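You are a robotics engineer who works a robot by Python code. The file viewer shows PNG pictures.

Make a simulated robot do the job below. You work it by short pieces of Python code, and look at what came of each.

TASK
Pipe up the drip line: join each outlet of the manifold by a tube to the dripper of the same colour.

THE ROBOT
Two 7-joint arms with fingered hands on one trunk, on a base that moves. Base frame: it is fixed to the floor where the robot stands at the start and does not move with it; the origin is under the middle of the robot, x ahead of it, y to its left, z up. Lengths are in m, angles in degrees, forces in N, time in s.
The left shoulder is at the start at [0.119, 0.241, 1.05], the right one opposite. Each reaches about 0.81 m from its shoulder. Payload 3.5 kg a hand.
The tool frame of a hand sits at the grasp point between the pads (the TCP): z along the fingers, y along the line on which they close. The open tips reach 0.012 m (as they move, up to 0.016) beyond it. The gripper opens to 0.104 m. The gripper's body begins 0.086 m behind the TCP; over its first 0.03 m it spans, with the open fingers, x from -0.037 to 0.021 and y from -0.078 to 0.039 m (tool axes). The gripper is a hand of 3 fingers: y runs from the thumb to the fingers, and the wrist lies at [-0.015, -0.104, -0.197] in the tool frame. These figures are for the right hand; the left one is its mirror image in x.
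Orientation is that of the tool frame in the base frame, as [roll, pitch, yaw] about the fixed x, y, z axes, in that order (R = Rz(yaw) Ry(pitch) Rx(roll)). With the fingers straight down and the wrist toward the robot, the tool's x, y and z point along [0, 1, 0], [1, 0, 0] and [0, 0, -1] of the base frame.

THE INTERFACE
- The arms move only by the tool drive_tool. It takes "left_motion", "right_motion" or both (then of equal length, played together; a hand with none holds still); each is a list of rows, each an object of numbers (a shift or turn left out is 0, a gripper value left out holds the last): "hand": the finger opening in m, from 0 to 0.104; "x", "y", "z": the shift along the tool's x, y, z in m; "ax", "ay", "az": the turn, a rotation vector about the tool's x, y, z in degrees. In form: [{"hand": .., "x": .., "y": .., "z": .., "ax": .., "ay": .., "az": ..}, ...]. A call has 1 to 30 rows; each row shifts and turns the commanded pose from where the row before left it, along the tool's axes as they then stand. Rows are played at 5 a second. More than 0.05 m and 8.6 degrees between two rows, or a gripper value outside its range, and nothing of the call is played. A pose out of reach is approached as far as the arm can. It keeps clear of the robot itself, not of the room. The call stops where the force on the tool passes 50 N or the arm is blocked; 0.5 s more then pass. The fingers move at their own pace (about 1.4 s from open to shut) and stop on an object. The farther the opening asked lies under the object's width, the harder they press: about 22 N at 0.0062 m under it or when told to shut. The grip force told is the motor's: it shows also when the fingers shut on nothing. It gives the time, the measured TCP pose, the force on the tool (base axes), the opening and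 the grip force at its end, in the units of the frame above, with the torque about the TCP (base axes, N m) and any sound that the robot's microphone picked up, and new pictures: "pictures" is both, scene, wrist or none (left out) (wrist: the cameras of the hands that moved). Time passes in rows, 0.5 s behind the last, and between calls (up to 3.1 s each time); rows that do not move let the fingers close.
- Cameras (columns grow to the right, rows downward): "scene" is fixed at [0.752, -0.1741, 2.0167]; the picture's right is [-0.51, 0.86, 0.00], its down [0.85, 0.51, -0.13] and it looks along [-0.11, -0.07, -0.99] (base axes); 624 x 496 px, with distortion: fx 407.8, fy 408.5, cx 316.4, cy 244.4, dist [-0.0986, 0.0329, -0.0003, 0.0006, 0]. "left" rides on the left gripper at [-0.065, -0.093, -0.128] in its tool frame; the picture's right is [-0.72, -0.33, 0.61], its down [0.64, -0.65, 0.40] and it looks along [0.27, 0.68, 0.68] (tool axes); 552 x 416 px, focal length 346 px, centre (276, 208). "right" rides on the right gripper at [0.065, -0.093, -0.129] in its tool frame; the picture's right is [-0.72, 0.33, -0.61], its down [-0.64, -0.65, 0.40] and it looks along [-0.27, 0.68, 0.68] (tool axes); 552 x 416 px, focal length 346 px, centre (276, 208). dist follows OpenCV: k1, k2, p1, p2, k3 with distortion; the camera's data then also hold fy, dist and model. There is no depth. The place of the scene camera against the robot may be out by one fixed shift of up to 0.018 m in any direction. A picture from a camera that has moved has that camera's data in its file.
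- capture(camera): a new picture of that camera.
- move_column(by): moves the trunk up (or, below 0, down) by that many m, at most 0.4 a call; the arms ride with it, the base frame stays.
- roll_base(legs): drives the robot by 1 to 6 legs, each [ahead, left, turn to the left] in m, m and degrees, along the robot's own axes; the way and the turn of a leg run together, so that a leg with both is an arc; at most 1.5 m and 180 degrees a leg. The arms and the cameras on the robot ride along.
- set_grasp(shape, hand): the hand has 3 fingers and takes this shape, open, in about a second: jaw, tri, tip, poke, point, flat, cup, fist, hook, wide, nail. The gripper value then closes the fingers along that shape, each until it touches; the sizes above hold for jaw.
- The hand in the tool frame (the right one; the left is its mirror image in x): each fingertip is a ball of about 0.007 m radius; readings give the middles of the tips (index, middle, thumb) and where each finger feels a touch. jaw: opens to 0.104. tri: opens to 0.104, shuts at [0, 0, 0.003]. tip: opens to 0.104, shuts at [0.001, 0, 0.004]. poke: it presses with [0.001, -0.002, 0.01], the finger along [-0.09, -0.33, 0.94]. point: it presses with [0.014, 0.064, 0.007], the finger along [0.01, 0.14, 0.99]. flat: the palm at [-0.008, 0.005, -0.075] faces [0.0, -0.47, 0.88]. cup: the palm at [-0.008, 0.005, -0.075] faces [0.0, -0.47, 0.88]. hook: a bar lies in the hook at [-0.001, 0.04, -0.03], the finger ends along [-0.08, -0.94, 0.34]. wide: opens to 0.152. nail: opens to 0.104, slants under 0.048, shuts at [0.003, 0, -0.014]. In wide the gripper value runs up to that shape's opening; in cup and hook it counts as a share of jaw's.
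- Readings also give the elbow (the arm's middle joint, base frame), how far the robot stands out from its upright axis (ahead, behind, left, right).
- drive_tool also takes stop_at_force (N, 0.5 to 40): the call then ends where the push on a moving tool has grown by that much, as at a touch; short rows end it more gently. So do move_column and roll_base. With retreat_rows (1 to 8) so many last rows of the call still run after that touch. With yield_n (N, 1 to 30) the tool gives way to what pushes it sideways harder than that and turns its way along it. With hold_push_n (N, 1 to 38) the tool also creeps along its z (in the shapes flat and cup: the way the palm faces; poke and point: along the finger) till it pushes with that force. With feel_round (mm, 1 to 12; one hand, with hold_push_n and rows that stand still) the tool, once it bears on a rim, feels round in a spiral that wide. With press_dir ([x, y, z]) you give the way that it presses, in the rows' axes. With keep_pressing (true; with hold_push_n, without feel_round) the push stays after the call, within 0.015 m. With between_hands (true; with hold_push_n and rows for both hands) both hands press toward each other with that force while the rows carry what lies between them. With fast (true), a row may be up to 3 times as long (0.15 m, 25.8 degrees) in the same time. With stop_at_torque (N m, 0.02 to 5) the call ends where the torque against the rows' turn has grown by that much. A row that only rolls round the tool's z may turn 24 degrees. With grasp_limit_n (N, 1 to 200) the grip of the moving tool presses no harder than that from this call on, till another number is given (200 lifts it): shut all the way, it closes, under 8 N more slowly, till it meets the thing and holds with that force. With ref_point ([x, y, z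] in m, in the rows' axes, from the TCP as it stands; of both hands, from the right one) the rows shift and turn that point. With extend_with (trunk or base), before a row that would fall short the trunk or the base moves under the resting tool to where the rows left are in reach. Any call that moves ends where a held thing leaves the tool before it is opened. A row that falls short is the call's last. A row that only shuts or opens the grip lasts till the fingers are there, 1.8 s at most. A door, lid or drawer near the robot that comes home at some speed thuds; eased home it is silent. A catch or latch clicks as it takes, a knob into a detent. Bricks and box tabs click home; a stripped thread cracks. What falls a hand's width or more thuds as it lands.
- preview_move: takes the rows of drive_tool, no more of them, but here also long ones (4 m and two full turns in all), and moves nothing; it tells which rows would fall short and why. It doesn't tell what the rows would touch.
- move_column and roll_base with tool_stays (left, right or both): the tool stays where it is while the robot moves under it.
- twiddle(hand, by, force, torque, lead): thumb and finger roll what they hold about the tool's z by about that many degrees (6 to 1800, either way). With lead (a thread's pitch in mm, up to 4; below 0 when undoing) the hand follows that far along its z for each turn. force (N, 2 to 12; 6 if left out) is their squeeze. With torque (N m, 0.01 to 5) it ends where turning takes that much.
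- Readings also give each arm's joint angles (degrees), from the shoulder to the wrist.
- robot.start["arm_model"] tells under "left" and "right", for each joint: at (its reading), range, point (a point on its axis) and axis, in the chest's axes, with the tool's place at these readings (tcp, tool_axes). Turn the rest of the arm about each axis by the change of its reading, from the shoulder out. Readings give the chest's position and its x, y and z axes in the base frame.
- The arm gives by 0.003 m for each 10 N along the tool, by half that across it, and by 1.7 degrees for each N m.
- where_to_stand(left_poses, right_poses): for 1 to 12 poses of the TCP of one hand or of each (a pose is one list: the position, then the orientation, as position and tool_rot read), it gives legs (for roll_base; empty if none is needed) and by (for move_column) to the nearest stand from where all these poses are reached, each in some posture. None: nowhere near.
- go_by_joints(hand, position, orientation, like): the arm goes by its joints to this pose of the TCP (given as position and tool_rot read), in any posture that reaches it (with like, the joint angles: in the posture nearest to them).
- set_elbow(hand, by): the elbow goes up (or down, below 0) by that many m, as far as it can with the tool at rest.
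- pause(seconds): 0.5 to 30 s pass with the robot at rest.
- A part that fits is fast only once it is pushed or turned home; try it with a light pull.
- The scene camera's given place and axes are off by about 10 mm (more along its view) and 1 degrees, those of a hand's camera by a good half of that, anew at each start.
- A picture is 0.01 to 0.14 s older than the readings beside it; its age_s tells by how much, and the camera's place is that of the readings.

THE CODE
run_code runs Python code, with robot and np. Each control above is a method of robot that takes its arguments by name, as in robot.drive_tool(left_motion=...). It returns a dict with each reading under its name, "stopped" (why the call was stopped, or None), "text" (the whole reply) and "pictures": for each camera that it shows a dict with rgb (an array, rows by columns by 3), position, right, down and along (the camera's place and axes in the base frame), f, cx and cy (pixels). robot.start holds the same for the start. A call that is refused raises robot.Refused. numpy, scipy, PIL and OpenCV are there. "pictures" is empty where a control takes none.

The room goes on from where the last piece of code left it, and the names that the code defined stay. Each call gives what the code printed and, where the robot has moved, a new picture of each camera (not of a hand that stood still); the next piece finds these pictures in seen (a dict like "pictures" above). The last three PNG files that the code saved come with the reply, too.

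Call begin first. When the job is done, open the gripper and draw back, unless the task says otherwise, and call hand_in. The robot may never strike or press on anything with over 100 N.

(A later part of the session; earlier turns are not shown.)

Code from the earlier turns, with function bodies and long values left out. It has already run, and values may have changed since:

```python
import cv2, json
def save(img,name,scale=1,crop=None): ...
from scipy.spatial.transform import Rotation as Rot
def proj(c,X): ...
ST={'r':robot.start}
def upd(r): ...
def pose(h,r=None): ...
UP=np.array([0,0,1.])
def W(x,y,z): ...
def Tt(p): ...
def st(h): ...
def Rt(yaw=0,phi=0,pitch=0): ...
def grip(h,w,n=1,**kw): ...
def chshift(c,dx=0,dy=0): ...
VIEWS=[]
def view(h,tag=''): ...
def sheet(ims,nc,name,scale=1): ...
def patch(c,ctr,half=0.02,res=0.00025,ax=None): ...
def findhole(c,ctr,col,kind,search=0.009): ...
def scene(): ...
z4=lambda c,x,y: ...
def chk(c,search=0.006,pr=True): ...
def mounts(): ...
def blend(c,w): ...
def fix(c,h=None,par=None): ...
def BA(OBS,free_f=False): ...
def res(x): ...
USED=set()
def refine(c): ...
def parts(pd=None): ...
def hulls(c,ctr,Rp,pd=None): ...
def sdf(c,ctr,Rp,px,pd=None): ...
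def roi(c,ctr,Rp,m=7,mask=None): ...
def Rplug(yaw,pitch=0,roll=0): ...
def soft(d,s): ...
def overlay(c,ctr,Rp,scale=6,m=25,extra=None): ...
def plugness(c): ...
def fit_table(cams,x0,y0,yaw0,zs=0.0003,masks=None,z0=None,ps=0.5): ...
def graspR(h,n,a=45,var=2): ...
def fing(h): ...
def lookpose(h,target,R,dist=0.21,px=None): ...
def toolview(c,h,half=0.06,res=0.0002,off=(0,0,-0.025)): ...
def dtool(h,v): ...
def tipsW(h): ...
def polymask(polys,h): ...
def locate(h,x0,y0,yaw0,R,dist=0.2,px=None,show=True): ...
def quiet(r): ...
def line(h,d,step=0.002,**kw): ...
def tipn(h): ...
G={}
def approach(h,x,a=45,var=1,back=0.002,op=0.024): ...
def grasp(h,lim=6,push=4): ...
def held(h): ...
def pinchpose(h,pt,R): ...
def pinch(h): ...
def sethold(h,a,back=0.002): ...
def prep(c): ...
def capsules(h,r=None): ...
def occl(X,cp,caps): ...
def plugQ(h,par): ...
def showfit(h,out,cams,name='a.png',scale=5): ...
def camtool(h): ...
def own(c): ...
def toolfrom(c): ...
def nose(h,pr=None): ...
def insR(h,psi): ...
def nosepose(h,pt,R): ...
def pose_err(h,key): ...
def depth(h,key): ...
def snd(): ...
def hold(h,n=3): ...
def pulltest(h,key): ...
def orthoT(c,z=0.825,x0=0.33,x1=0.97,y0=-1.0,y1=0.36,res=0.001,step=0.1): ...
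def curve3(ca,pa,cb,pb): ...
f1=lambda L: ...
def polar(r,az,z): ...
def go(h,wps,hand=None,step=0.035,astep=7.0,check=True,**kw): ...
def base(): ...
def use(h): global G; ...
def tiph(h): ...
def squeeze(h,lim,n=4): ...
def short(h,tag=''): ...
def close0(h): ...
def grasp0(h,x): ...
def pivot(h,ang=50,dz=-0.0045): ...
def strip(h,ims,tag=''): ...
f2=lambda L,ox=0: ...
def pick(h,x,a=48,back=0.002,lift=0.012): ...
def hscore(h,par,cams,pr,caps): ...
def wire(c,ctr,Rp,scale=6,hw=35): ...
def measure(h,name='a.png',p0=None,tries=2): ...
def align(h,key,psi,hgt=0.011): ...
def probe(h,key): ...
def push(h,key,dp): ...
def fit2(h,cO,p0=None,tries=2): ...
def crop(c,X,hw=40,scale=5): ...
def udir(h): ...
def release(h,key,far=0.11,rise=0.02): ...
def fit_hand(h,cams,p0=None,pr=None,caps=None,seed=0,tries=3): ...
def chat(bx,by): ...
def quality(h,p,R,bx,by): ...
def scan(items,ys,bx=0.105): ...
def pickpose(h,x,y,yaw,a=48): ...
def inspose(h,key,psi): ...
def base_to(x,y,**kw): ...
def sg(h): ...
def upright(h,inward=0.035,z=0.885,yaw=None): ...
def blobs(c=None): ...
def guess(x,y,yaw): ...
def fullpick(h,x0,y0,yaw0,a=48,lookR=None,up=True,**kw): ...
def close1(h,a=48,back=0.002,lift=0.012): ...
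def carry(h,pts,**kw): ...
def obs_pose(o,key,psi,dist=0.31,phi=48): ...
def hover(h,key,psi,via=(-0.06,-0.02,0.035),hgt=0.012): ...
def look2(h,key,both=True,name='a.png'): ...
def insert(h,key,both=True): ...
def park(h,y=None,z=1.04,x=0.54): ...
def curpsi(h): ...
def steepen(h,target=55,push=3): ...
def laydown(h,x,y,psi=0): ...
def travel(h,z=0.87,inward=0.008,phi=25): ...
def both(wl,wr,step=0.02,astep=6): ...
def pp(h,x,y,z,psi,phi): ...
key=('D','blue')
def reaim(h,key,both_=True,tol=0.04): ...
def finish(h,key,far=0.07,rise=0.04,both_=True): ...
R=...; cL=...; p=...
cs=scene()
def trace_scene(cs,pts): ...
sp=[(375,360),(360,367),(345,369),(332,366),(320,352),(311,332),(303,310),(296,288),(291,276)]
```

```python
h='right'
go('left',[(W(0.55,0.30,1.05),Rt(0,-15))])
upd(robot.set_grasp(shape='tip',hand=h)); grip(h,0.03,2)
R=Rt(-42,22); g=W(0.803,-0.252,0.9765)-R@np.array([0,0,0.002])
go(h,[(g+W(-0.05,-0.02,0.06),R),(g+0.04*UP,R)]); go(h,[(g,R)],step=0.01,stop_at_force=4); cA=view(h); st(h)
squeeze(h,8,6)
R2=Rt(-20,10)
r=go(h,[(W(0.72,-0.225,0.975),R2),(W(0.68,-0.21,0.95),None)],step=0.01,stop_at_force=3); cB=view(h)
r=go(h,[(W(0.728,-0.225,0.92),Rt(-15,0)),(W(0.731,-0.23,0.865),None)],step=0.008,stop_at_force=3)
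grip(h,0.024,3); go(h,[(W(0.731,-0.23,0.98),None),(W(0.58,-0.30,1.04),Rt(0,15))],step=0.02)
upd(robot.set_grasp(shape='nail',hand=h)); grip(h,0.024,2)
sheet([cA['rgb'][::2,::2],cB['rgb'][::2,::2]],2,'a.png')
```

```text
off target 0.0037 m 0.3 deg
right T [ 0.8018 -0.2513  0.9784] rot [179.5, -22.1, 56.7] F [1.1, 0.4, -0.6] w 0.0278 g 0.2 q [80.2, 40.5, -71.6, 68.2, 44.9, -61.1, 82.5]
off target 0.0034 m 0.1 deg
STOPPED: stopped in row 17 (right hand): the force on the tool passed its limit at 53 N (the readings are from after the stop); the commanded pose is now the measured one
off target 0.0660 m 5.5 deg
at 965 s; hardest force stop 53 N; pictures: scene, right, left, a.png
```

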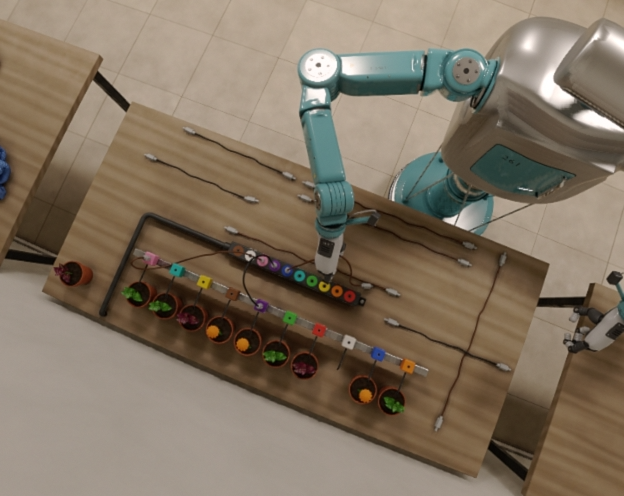

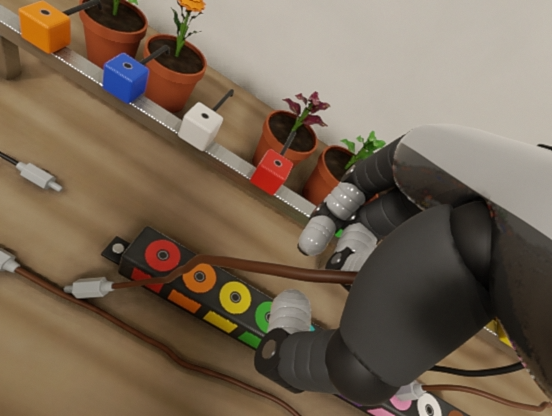

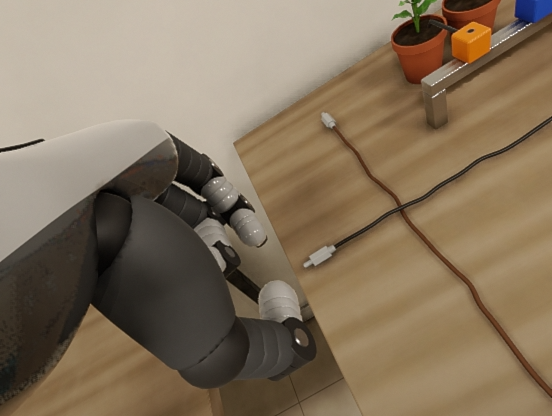

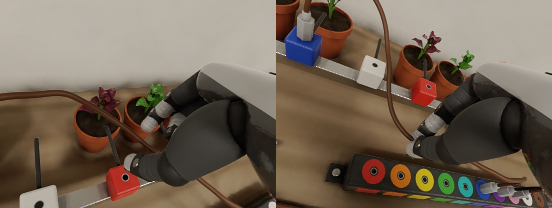

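```python
st('right'); print(ST['r']['right_fingertips'],ST['r'].get('right_touch'))
p,R=lookpose('left',pose('right')[0],Rt(-10,-65),0.33,(400,190)); print(Tt(p))
go('left',[(W(0.56,0.1,1.05),R),(p,R)]); cL=refine(fix(view('left')))
save(cL['rgb'][40:380,230:552],'a.png',2.5)
```

```text
right T [ 0.6152 -0.2656  1.0157] rot [-178.7, -12.1, 97.3] F [2.8, -2.3, -5.1] w 0.0247 g 0.1 q [77.1, 74.7, -68.5, 109.1, 72.9, -58.7, 42.0]
[[0.0022, 0.0188, -0.014], [-0.0086, -0.0026, -0.0452], [0.0025, -0.02, -0.0153]] None
[ 0.5502 -0.0906  1.0109]
at 970 s; pictures: scene, left, a.png
```

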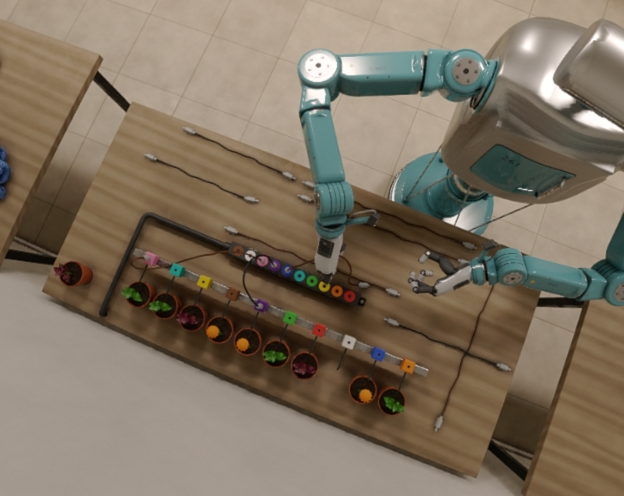

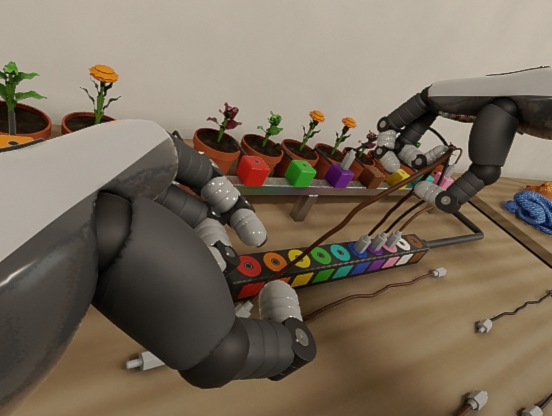

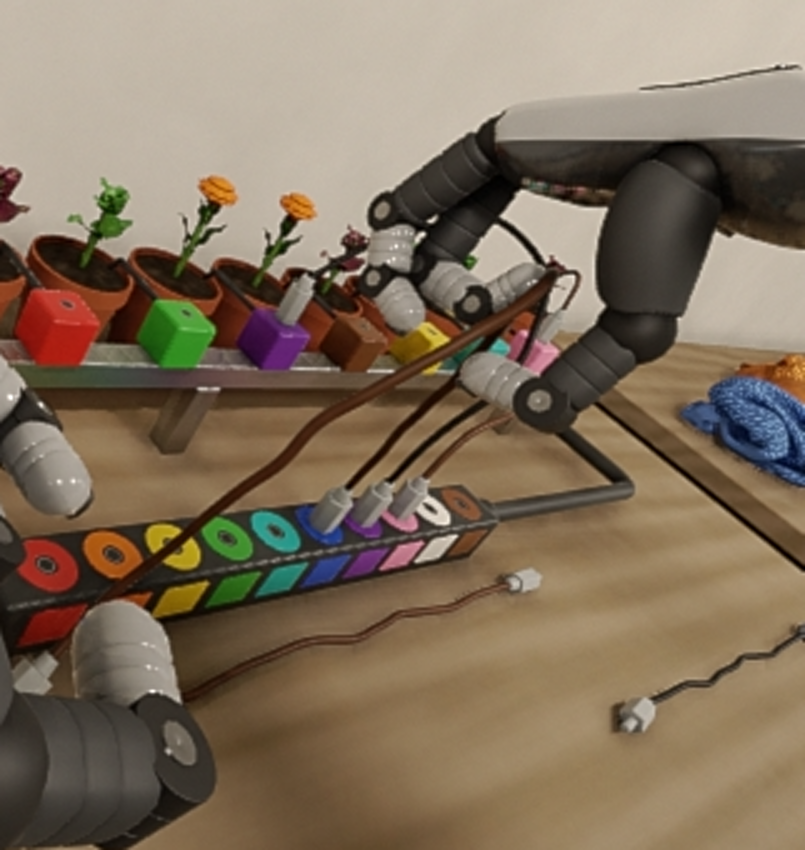

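```python
h='right'
r=line(h,W(0.0,-0.015,-0.03),0.005); print(r['right_wrist_force'])
upd(robot.set_grasp(shape='jaw',hand=h)); r=hold(h); print(r['right_wrist_force'],r['right_fingertips'])
cL=refine(fix(view('left'))); save(cL['rgb'][40:380,230:552],'a.png',2)
```

```text
[0.3, -0.4, -0.8]
[-0.2, -0.3, 0.1] [[0.006, 0.0537, 0.0041], [-0.0109, 0.0587, 0.0045], [0.0015, -0.0593, 0.0026]]
at 973 s; pictures: scene, right, a.png
```

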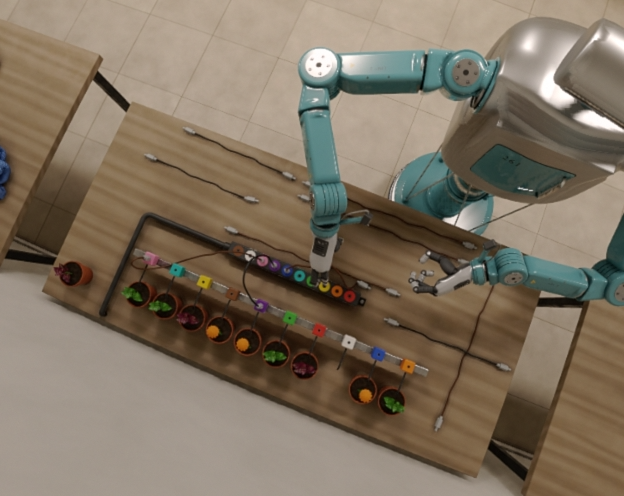

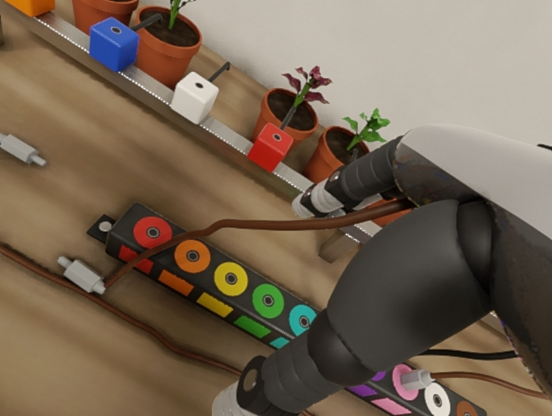

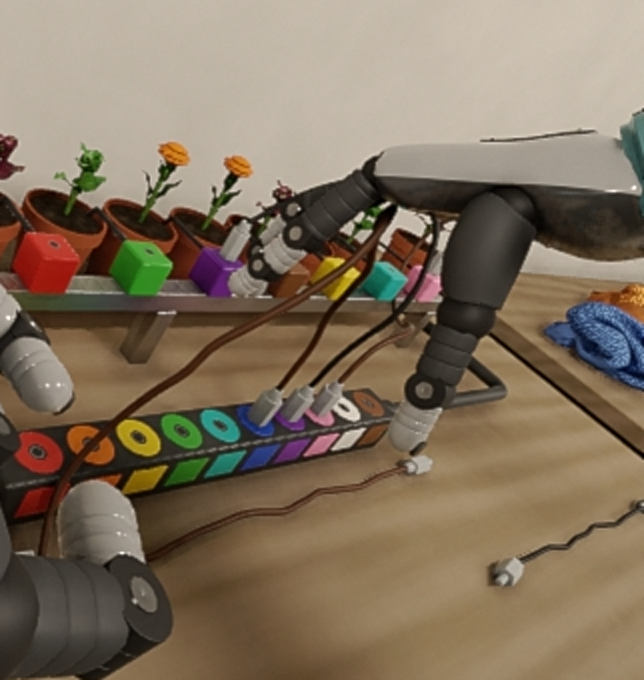

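```python
r=line(h,W(0.0,0.0,0.06),0.004,stop_at_force=2.5); print(r['stopped'],r['right_wrist_force'])
cL=refine(fix(view('left'))); save(cL['rgb'][0:340,230:552],'a.png',1.5)
```

```text
None [0.3, 0.1, -0.1]
at 976 s; pictures: scene, right, a.png
```

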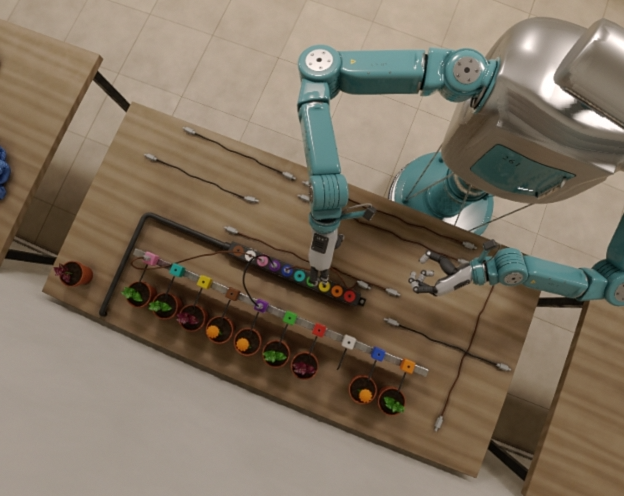

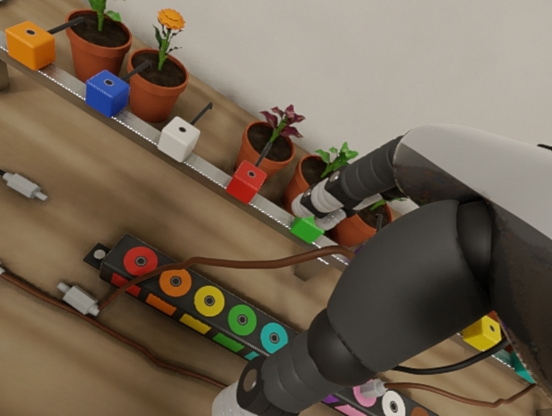

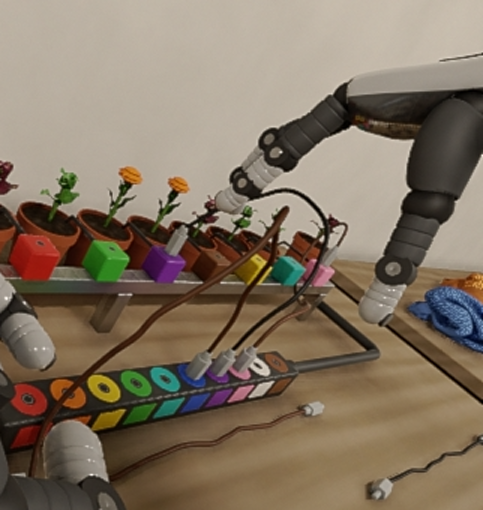

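```python
go('right',[(W(0.60,-0.28,1.11),None),(W(0.53,-0.36,1.10),Rt(0,10))],stop_at_force=3)
upd(robot.set_grasp(shape='nail',hand='right')); grip('right',0.024,2)
upd(robot.set_grasp(shape='tri',hand='left')); grip('left',0.03,2)
tg=W(0.62,-0.14,0.85); vs=[]
for R in (Rt(15,-10),Rt(-50,-25)):
    p,R=lookpose('left',tg,R,0.29,(400,230)); print(Tt(p))
    go('left',[(p,R)]); upd(robot.pause(seconds=0.5)); c=fix(view('left')); chk(c); vs.append(refine(c))
sheet([c['rgb'][90:370,272:552] for c in vs],2,'a.png',2.2)
```

```text
[ 0.5519 -0.0837  0.9628]
O red 0.6 [-1.4 -0.4  0. ] [1.2 0.9]
O orange 0.59 [-1.5 -0.3  0. ] [1.4 1. ]
D blue 0.64 [-2.4 -0.7  0. ] [0.8 0.9]
D white 0.7 [-2.3 -0.3  0. ] [0.9 1. ]
[ 0.6627 -0.0373  0.9403]
O red 0.62 [-0.1 -0.2  0. ] [ 0.1 -0.2]
O orange 0.57 [0.2 0.1 0. ] [-0.2  0.1]
O green 0.54 [-1.2  0.3  0. ] [1.  0.1]
O teal 0.52 [-0.1  0.3  0. ] [0.1 0.1]
D red 0.47 [-0.9  0.6  0. ] [0.5 0.3]
D white 0.7 [-0.9  0.1  0. ] [0.8 0.1]
at 997 s; pictures: scene, right, left, a.png
```

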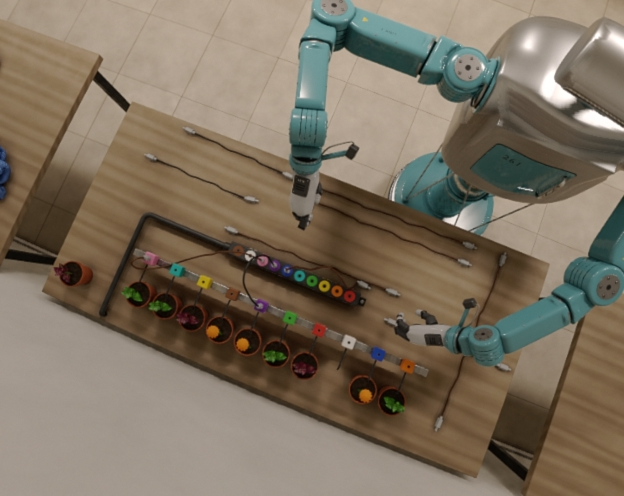

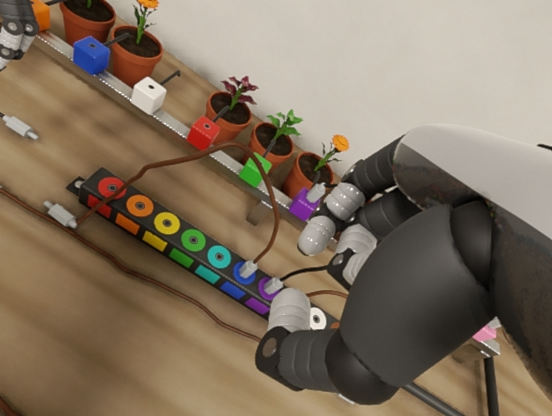

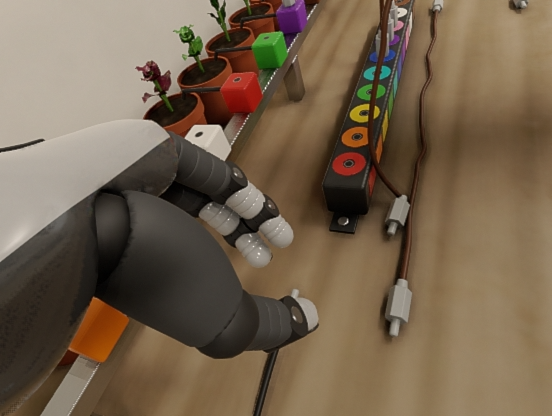

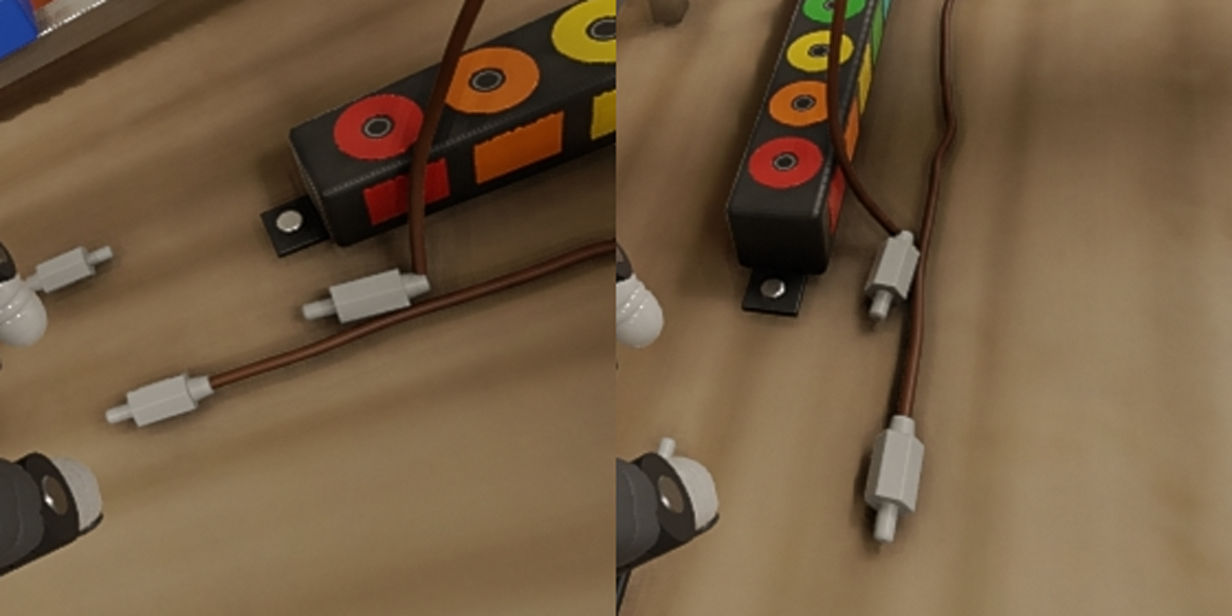

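```python
f3=lambda L,ox=0:[((x-ox+.5)/2.2-.5+272,(y+.5)/2.2-.5+90) for x,y in L]
C=curve3(vs[0],f3([(420,272),(417,220),(420,170),(432,120),(450,65),(472,5)]),vs[1],f3([(900,236),(870,207),(848,175),(837,135),(835,70),(840,0)],616))
```

```text
[ 0.6273 -0.1895  0.8292] [0.0, 0.0]
[ 0.6406 -0.1954  0.8416] [0.0, 0.0]
[ 0.6496 -0.2018  0.8569] [0.0001, 0.0001]
[ 0.653  -0.209   0.8763] [0.0, 0.0]
[ 0.6534 -0.2164  0.8975] [0.0, 0.0]
[ 0.6518 -0.2232  0.9192] [0.0001, 0.0001]
at 997 s; pictures: none, as the robot has not moved
```

```python
h='left'; R=Rt(25,-55); g=W(0.6533,-0.2145,0.892)-R@np.array([0,0,0.002]); zt=R[:,2]
go(h,[(g-0.10*zt+0.02*UP,R),(g-0.045*zt,R)]); go(h,[(g,R)],step=0.008,stop_at_force=3); cA=view(h)
squeeze(h,8,6); short(h)
r=go(h,[(g+W(-0.01,0.0,0.065),None),(W(0.55,-0.04,0.96),Rt(15,-55))],step=0.008,stop_at_force=3); cB=view(h); cR=view('right')
sheet([cA['rgb'][::2,::2],cB['rgb'][::2,::2]],2,'a.png')
```

```text
off target 0.0039 m 0.4 deg
Traceback (most recent call last):
  File "code105", line 3, in <module>
    go(h,[(g-0.10*zt+0.02*UP,R),(g-0.045*zt,R)]); go(h,[(g,R)],step=0.008,stop_at_force=3); cA=view(h)
                                                  ~~^^^^^^^^^^^^^^^^^^^^^^^^^^^^^^^^^^^^^^
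  File "code50", line 6, in go
    if not t.startswith('every'): raise RuntimeError('preview: '+t[:400])
                                  ^^^^^^^^^^^^^^^^^^^^^^^^^^^^^^^^^^^^^^^
RuntimeError: preview: left hand would fall short: row 1 (row 1: joint 2 at its end (1 is at the shoulder); short by 0.023 m and 0.0 degrees; the last pose is in reach with the trunk moved by -0.1 m; with extend_with the robot looks for a place from which the rows are in reach)
left fingertips at the last pose, as now bent (base frame): [[0.7, -0.107, 0.895], [0.695, -0.099, 0.881], [0.66, -0.128, 0.889]]
at 1000 s; pictures: scene, left
```

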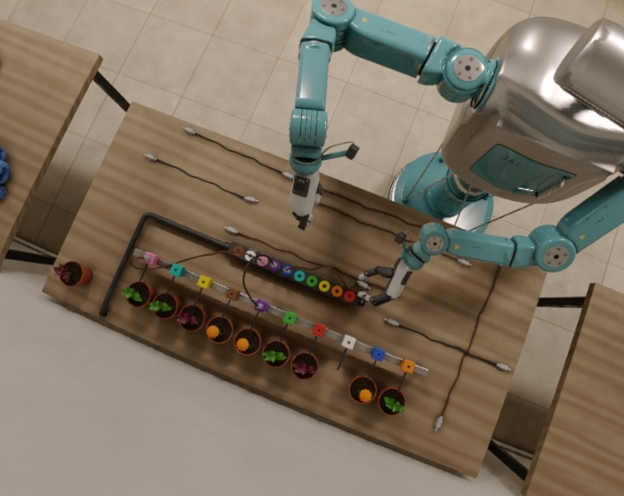

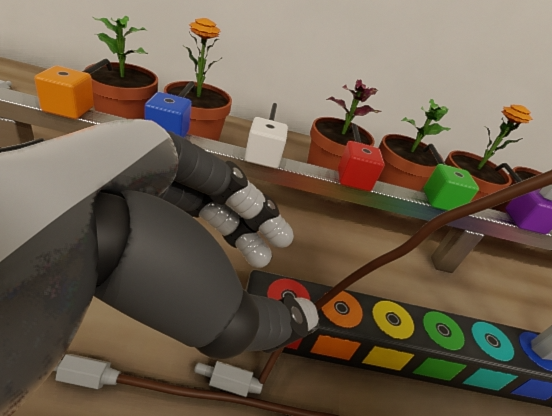

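```python
base_to(0.10,-0.22,tool_stays='left')
go(h,[(g,R)],step=0.008,stop_at_force=3); cA=view(h)
squeeze(h,8,6); short(h)
r=go(h,[(g+W(-0.01,0.0,0.065),None),(W(0.55,-0.04,0.96),Rt(15,-55))],step=0.008,stop_at_force=3); cB=view(h)
p,R_=lookpose('right',W(0.55,-0.04,0.89),Rt(30,40),0.38,(150,200)); print(Tt(p)); 
sheet([cA['rgb'][::2,::2],cB['rgb'][::2,::2]],2,'a.png')
```

```text
base [ 0.1    -0.2141  0.25  ]
 l gap 13.8 touch None g 7.8 Fz 0.1 h [79.8, 73.2]
[ 0.5377 -0.2489  0.9919]
at 1023 s; pictures: scene, right, left, a.png
```

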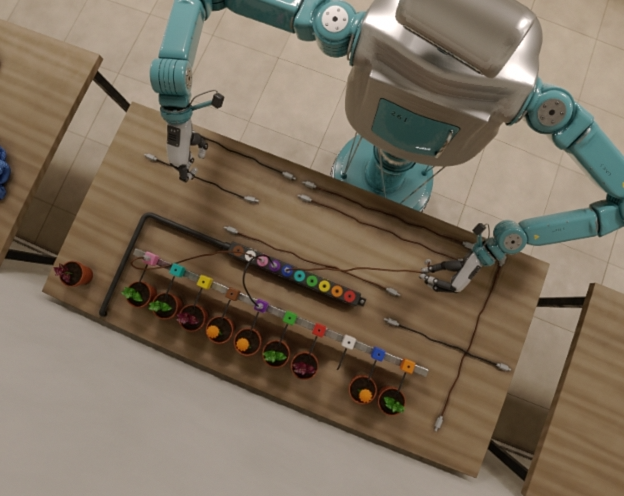

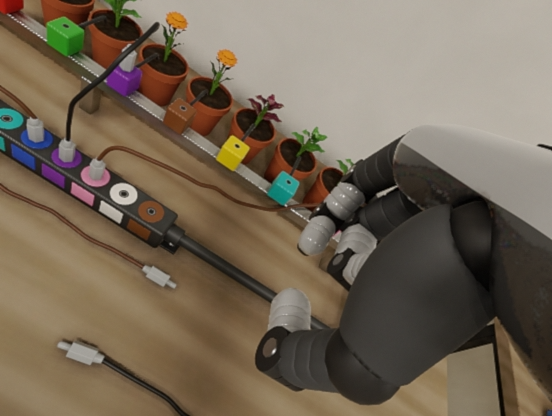

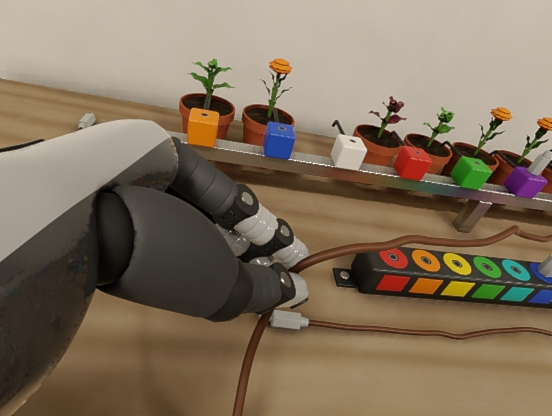

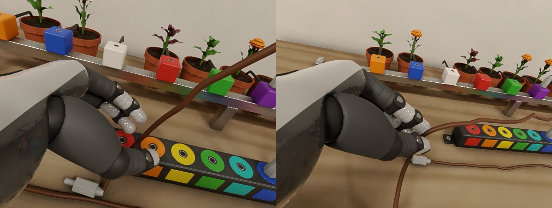

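```python
p,R_=lookpose('right',W(0.53,-0.04,0.89),Rt(25,40),0.42,(150,200)); print(Tt(p))
go('right',[(W(0.52,-0.40,1.08),R_),(p,R_)]); cR=refine(fix(view('right')))
```

```text
[ 0.4889 -0.276   1.0173]
at 1027 s; pictures: scene, right
```

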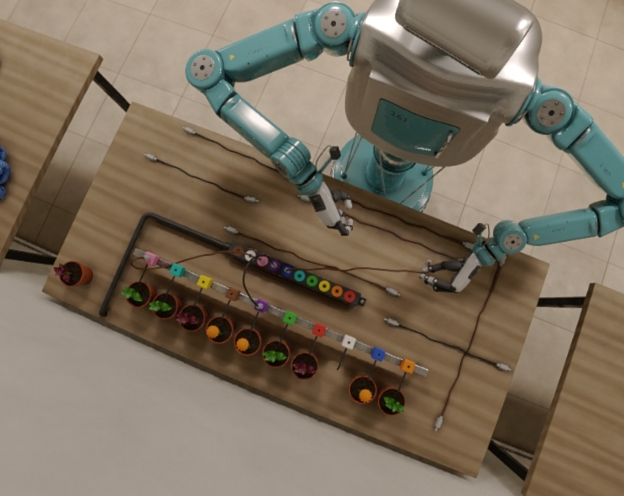

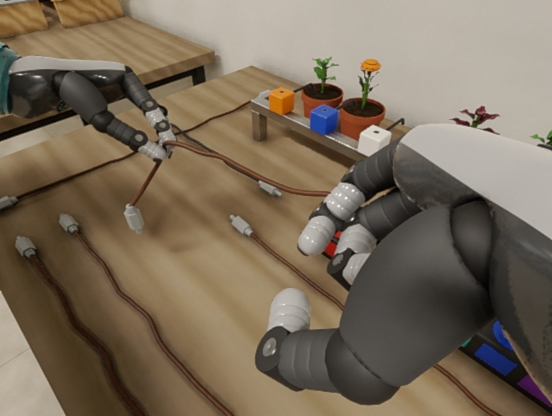

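```python
h='left'
r=go(h,[(W(0.57,-0.02,0.95),Rt(10,-45)),(W(0.57,-0.02,0.93),None),(W(0.57,-0.06,0.92),Rt(5,-30)),(W(0.565,-0.10,0.89),Rt(5,-15)),(W(0.565,-0.125,0.86),Rt(5,-10))],step=0.008,stop_at_force=3)
cA=view('right'); grip(h,0.06,4)
r=go(h,[(W(0.565,-0.115,0.96),None)],step=0.008,stop_at_force=2.5)
go('right',[(W(0.52,-0.50,1.08),Rt(0,15))])
go(h,[(W(0.54,0.02,0.96),Rt(0,0))],stop_at_force=3)
upd(robot.set_grasp(shape='nail',hand=h)); grip(h,0.024,2)
```

```text
at 1052 s; pictures: scene, right, left
```

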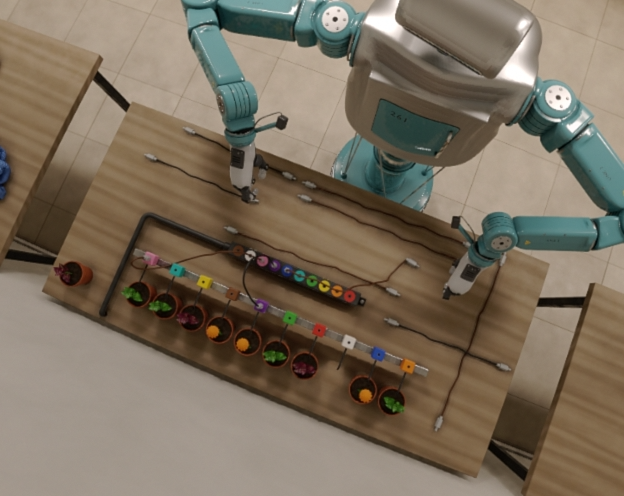

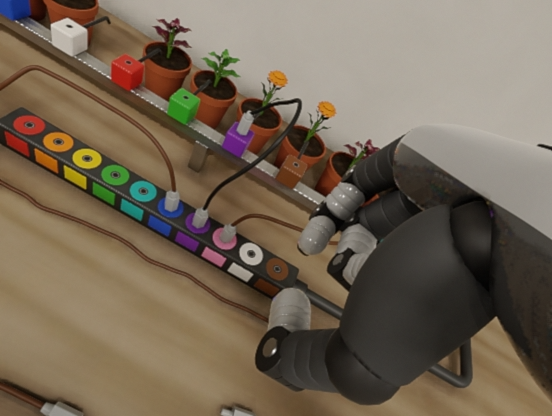

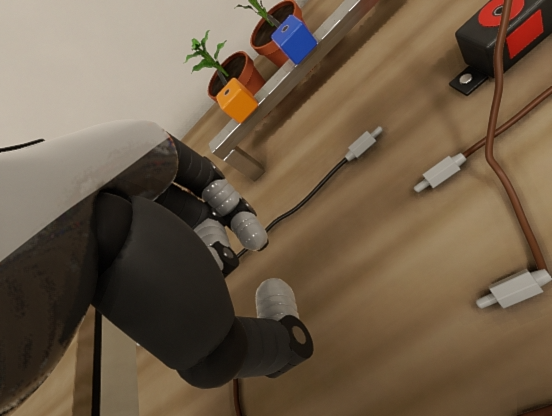

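```python
import inspect
c=scene()
save(orthoT(c),'a.png')
```

```text
at 1052 s; pictures: a.png
```

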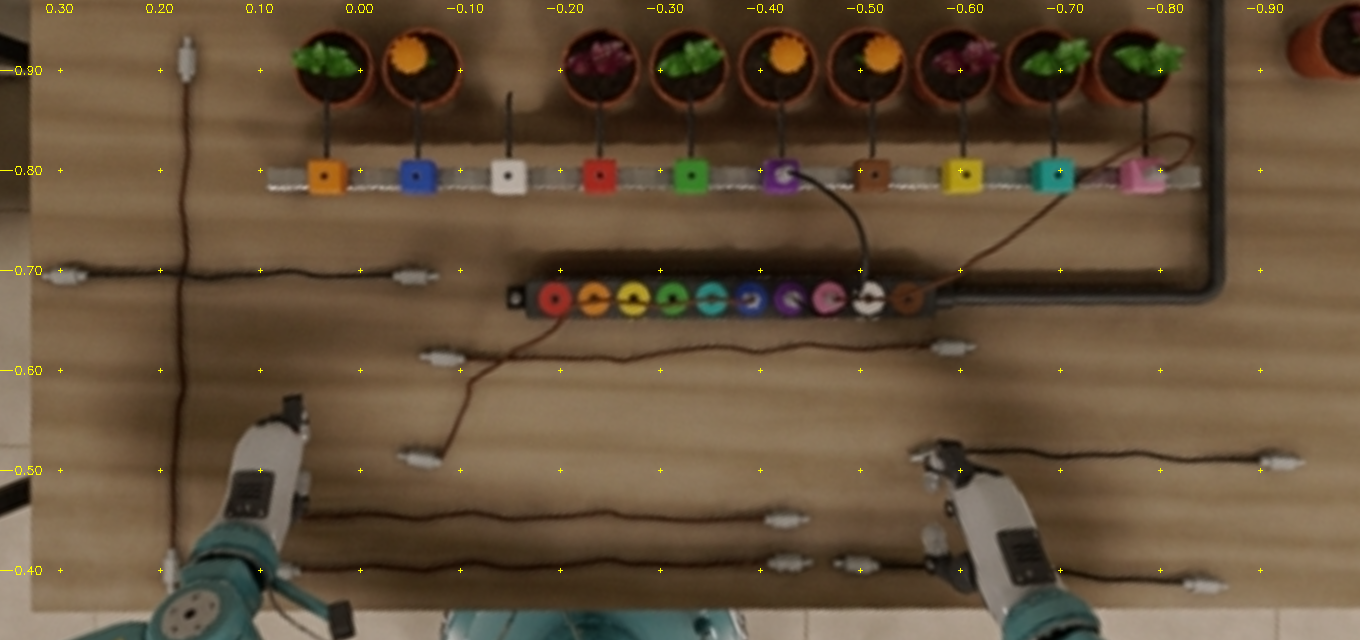

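```python
USED.discard(('D','blue'))
ok=fullpick('left',*guess(0.512,-0.06,85))
print(G['par'])
```

```text
guess 0.51 -0.062 80
plug [ 0.5127 -0.0618  0.827  81.2699 -0.2766 -1.603 ] err 0.0046
elbow z 1.1177
down l gap 40.7 touch [None, None, [-8.2, -13.7, -8.1]] g 0.1 Fz 0.9 h [8.7, 9.6]
shut l gap 27.3 touch [[-1.4, 7.8, -9.6], None, [-3.7, -8.4, -10.7]] g 8.7 Fz 4.9 h [7.4, 10.8]
firm l gap 25.0 touch [[-0.3, 5.2, -10.9], None, [-2.0, -7.9, -10.9]] g 10.0 Fz -0.2 h [18.4, 19.3]
17.2 [-0.3 -0.  -0.6] [44.2 -1.4 10. ]
upright l gap 25.0 touch [[-0.7, 5.9, -10.1], None, [-1.7, -7.9, -11.3]] g 10.1 Fz 0.0 h [63.5, 65.0]
18.7 [-0.4 -0.5 -0.6] [46.   0.8  9.5]
left picked True
[-0.0004 -0.0005 -0.0006 46.003   0.7868  9.4576]
at 1072 s; pictures: scene, left, l.png
```

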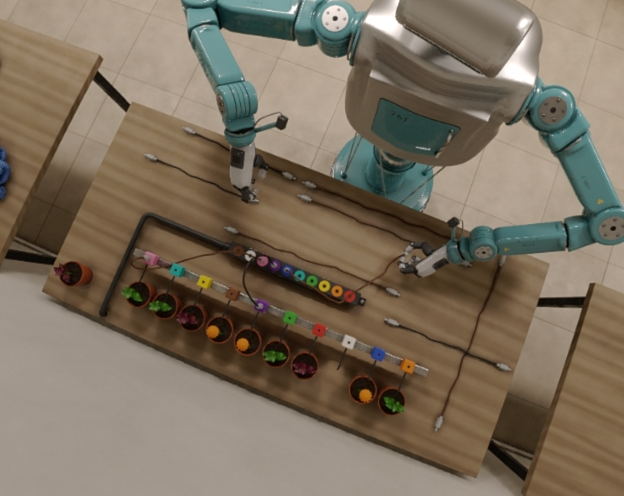

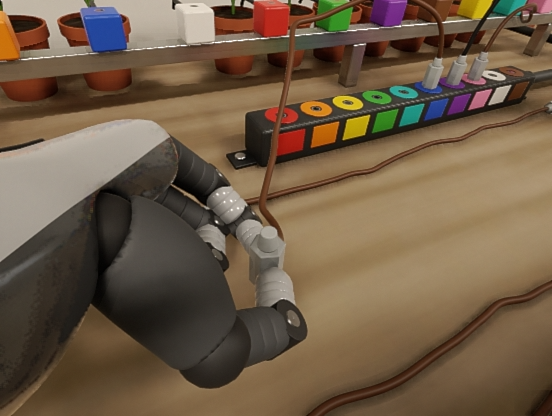

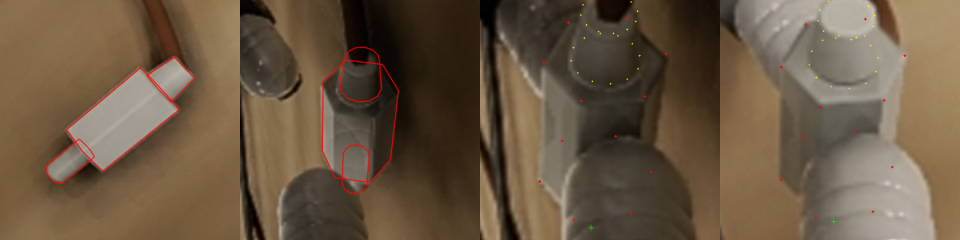

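```python
c=view('left')
im=cv2.resize(c['rgb'][150:330,190:350],None,fx=4,fy=4,interpolation=cv2.INTER_CUBIC)
save(im,'a.png'); print(Tt(pinch('left')),curpsi('left'),base())
```

```text
[ 0.5085 -0.0966  0.8836] -8.504174398468223 [ 0.1    -0.2141  0.25  ]
at 1072 s; pictures: a.png
```

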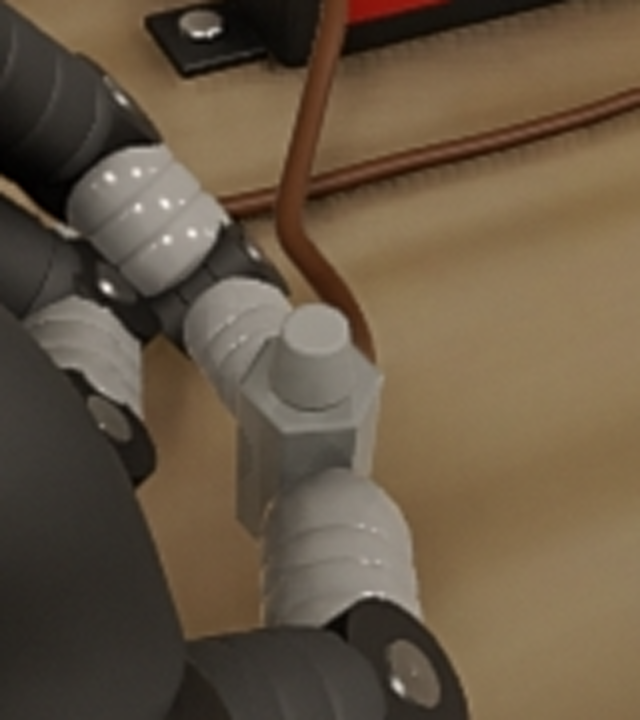

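```python
tgt=pinch('left')
p,R=lookpose('right',tgt+0.02*UP,Rt(3,48),0.29,(142,220))
print(Tt(p))
r=go('right',[(p,R)],step=0.025)
c=view('right')
im=crop(fix(c),tgt+0.01*UP,60,5)
save(im,'a.png')
```

```text
[ 0.4629 -0.2322  0.9398]
at 1075 s; pictures: scene, right, a.png
```

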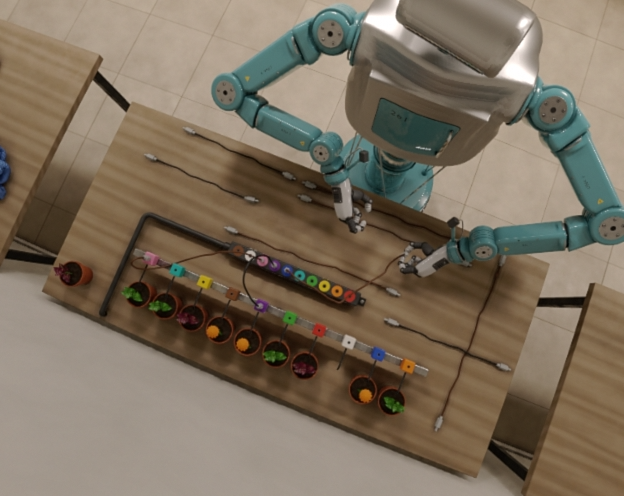

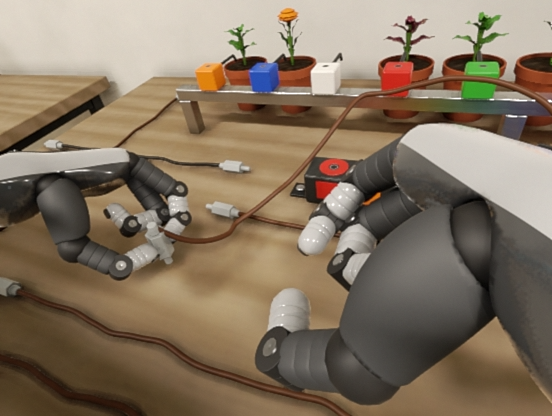

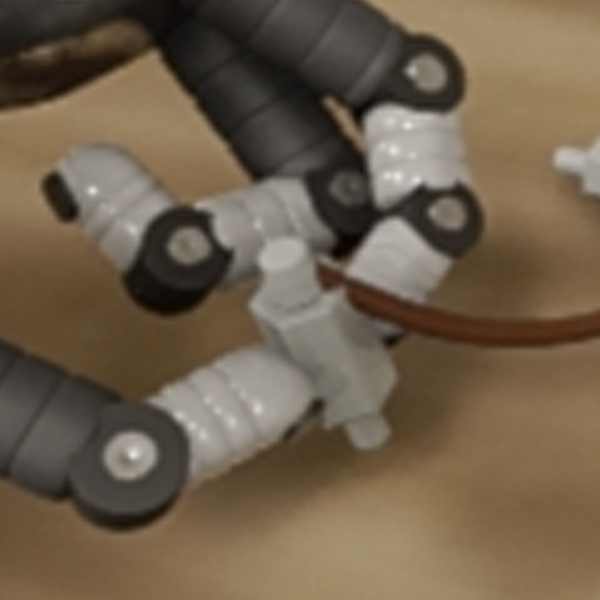

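```python
use('left')
r=go('left',[pp('left',0.53,-0.03,0.92,-10,0),pp('left',0.54,0.02,0.92,-15,-35)],step=0.012,astep=5,stop_at_force=3)
print(r['stopped'],Tt(r['left_wrist_force']))
tgt=pinch('left')
p,R=lookpose('right',tgt+0.0*UP,Rt(3,48),0.30,(142,220))
r=go('right',[(p+0.03*UP,R)],step=0.025,stop_at_force=3)
c=view('right')
im=crop(fix(c),tgt+0.01*UP,60,5)
save(im,'a.png')
```

```text
None [-1.0729  0.2624 -0.7   ]
at 1087 s; pictures: scene, right, left, a.png
```

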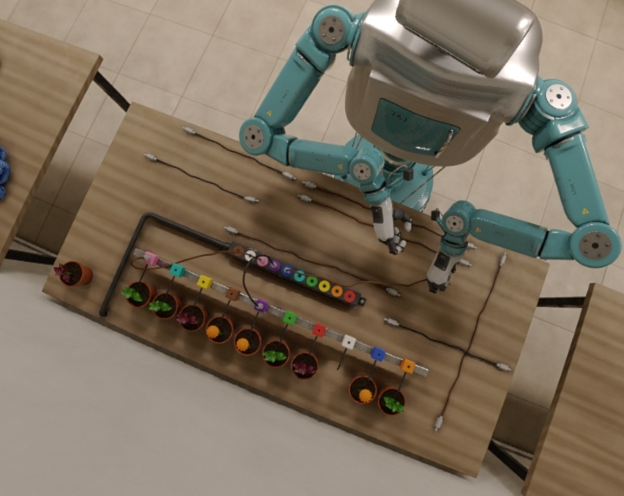

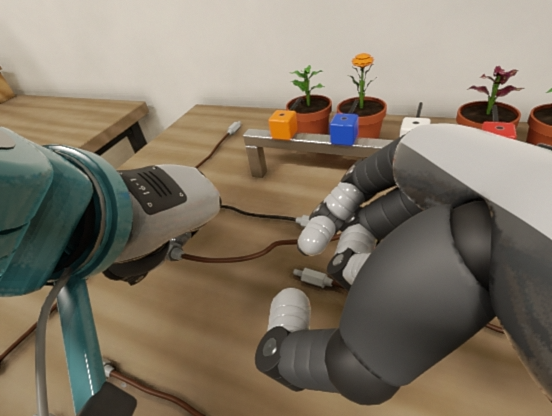

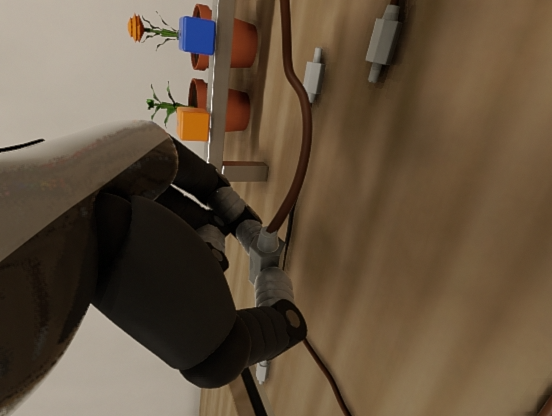

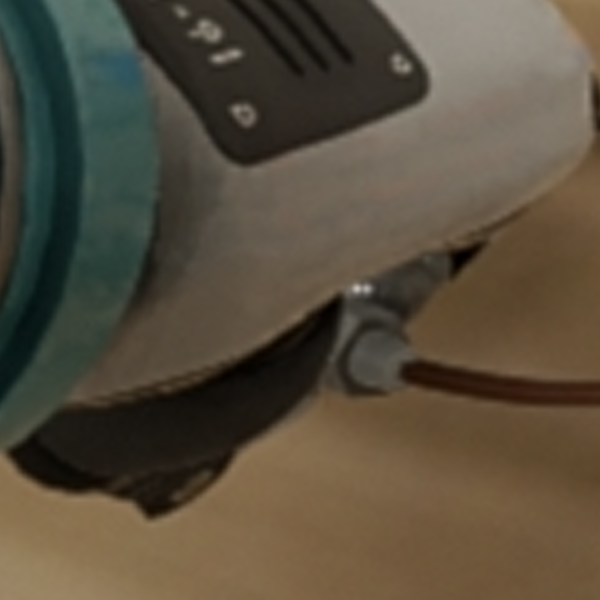

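```python
r=go('right',[(W(0.50,-0.30,1.06),Rt(0,30))],step=0.025,stop_at_force=3); print(r['stopped'])
use('left')
r=go('left',[pp('left',0.64,0.02,0.96,0,0),pp('left',0.72,-0.02,0.985,12,45)],step=0.015,astep=5,stop_at_force=3)
print(r['stopped'],Tt(r['left_wrist_force']))
v,im=measure('left',None,G['par'],1); save(im,'a.png')
```

```text
None
None [ 0.2818 -0.1435  1.1   ]
19.9 [-0.5 -0.6 -0.4] [43.8 -0.4  6.6]
at 1104 s; pictures: scene, right, left, a.png
```

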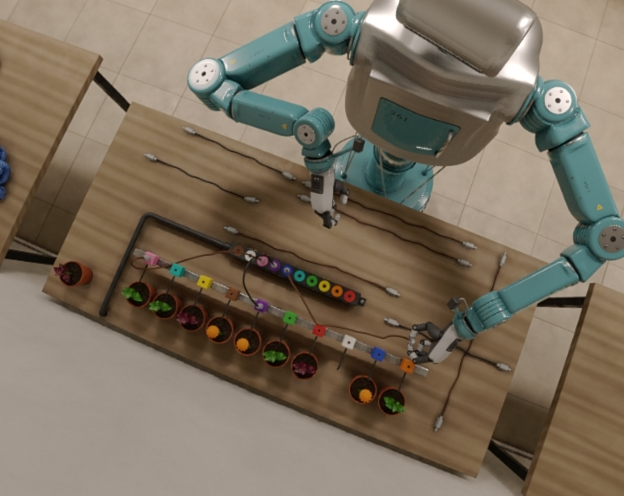

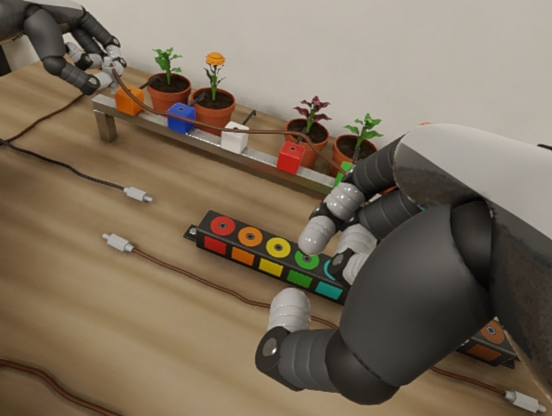

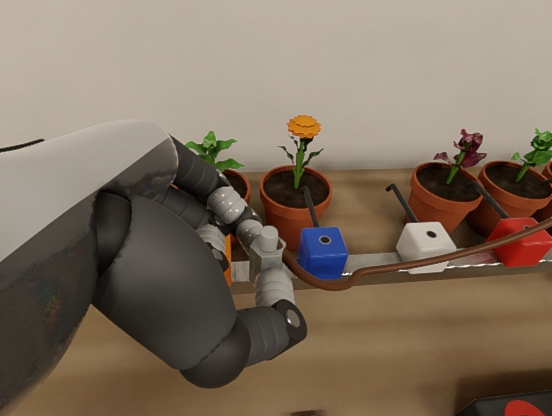

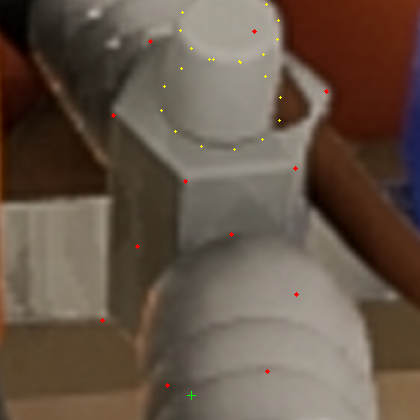

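```python
idx=[i for i,v in enumerate(VIEWS) if v['tag'] in('ins',)]
print(len(VIEWS),idx)
sel=idx[::max(1,len(idx)//12)][:12]
ims=[]
for i in sel:
    im=VIEWS[i]['rgb'].copy(); cv2.putText(im,str(i),(10,30),cv2.FONT_HERSHEY_SIMPLEX,1,(255,0,0),2); ims.append(cv2.resize(im,(414,312)))
sheet(ims,4,'a.png')
```

```text
215 [69, 108, 111, 112, 113, 115, 116, 118, 122, 124, 126, 128, 141, 142, 144, 146, 150, 152, 154, 156, 179, 181, 183, 188, 190, 192]
at 1104 s; pictures: a.png
```

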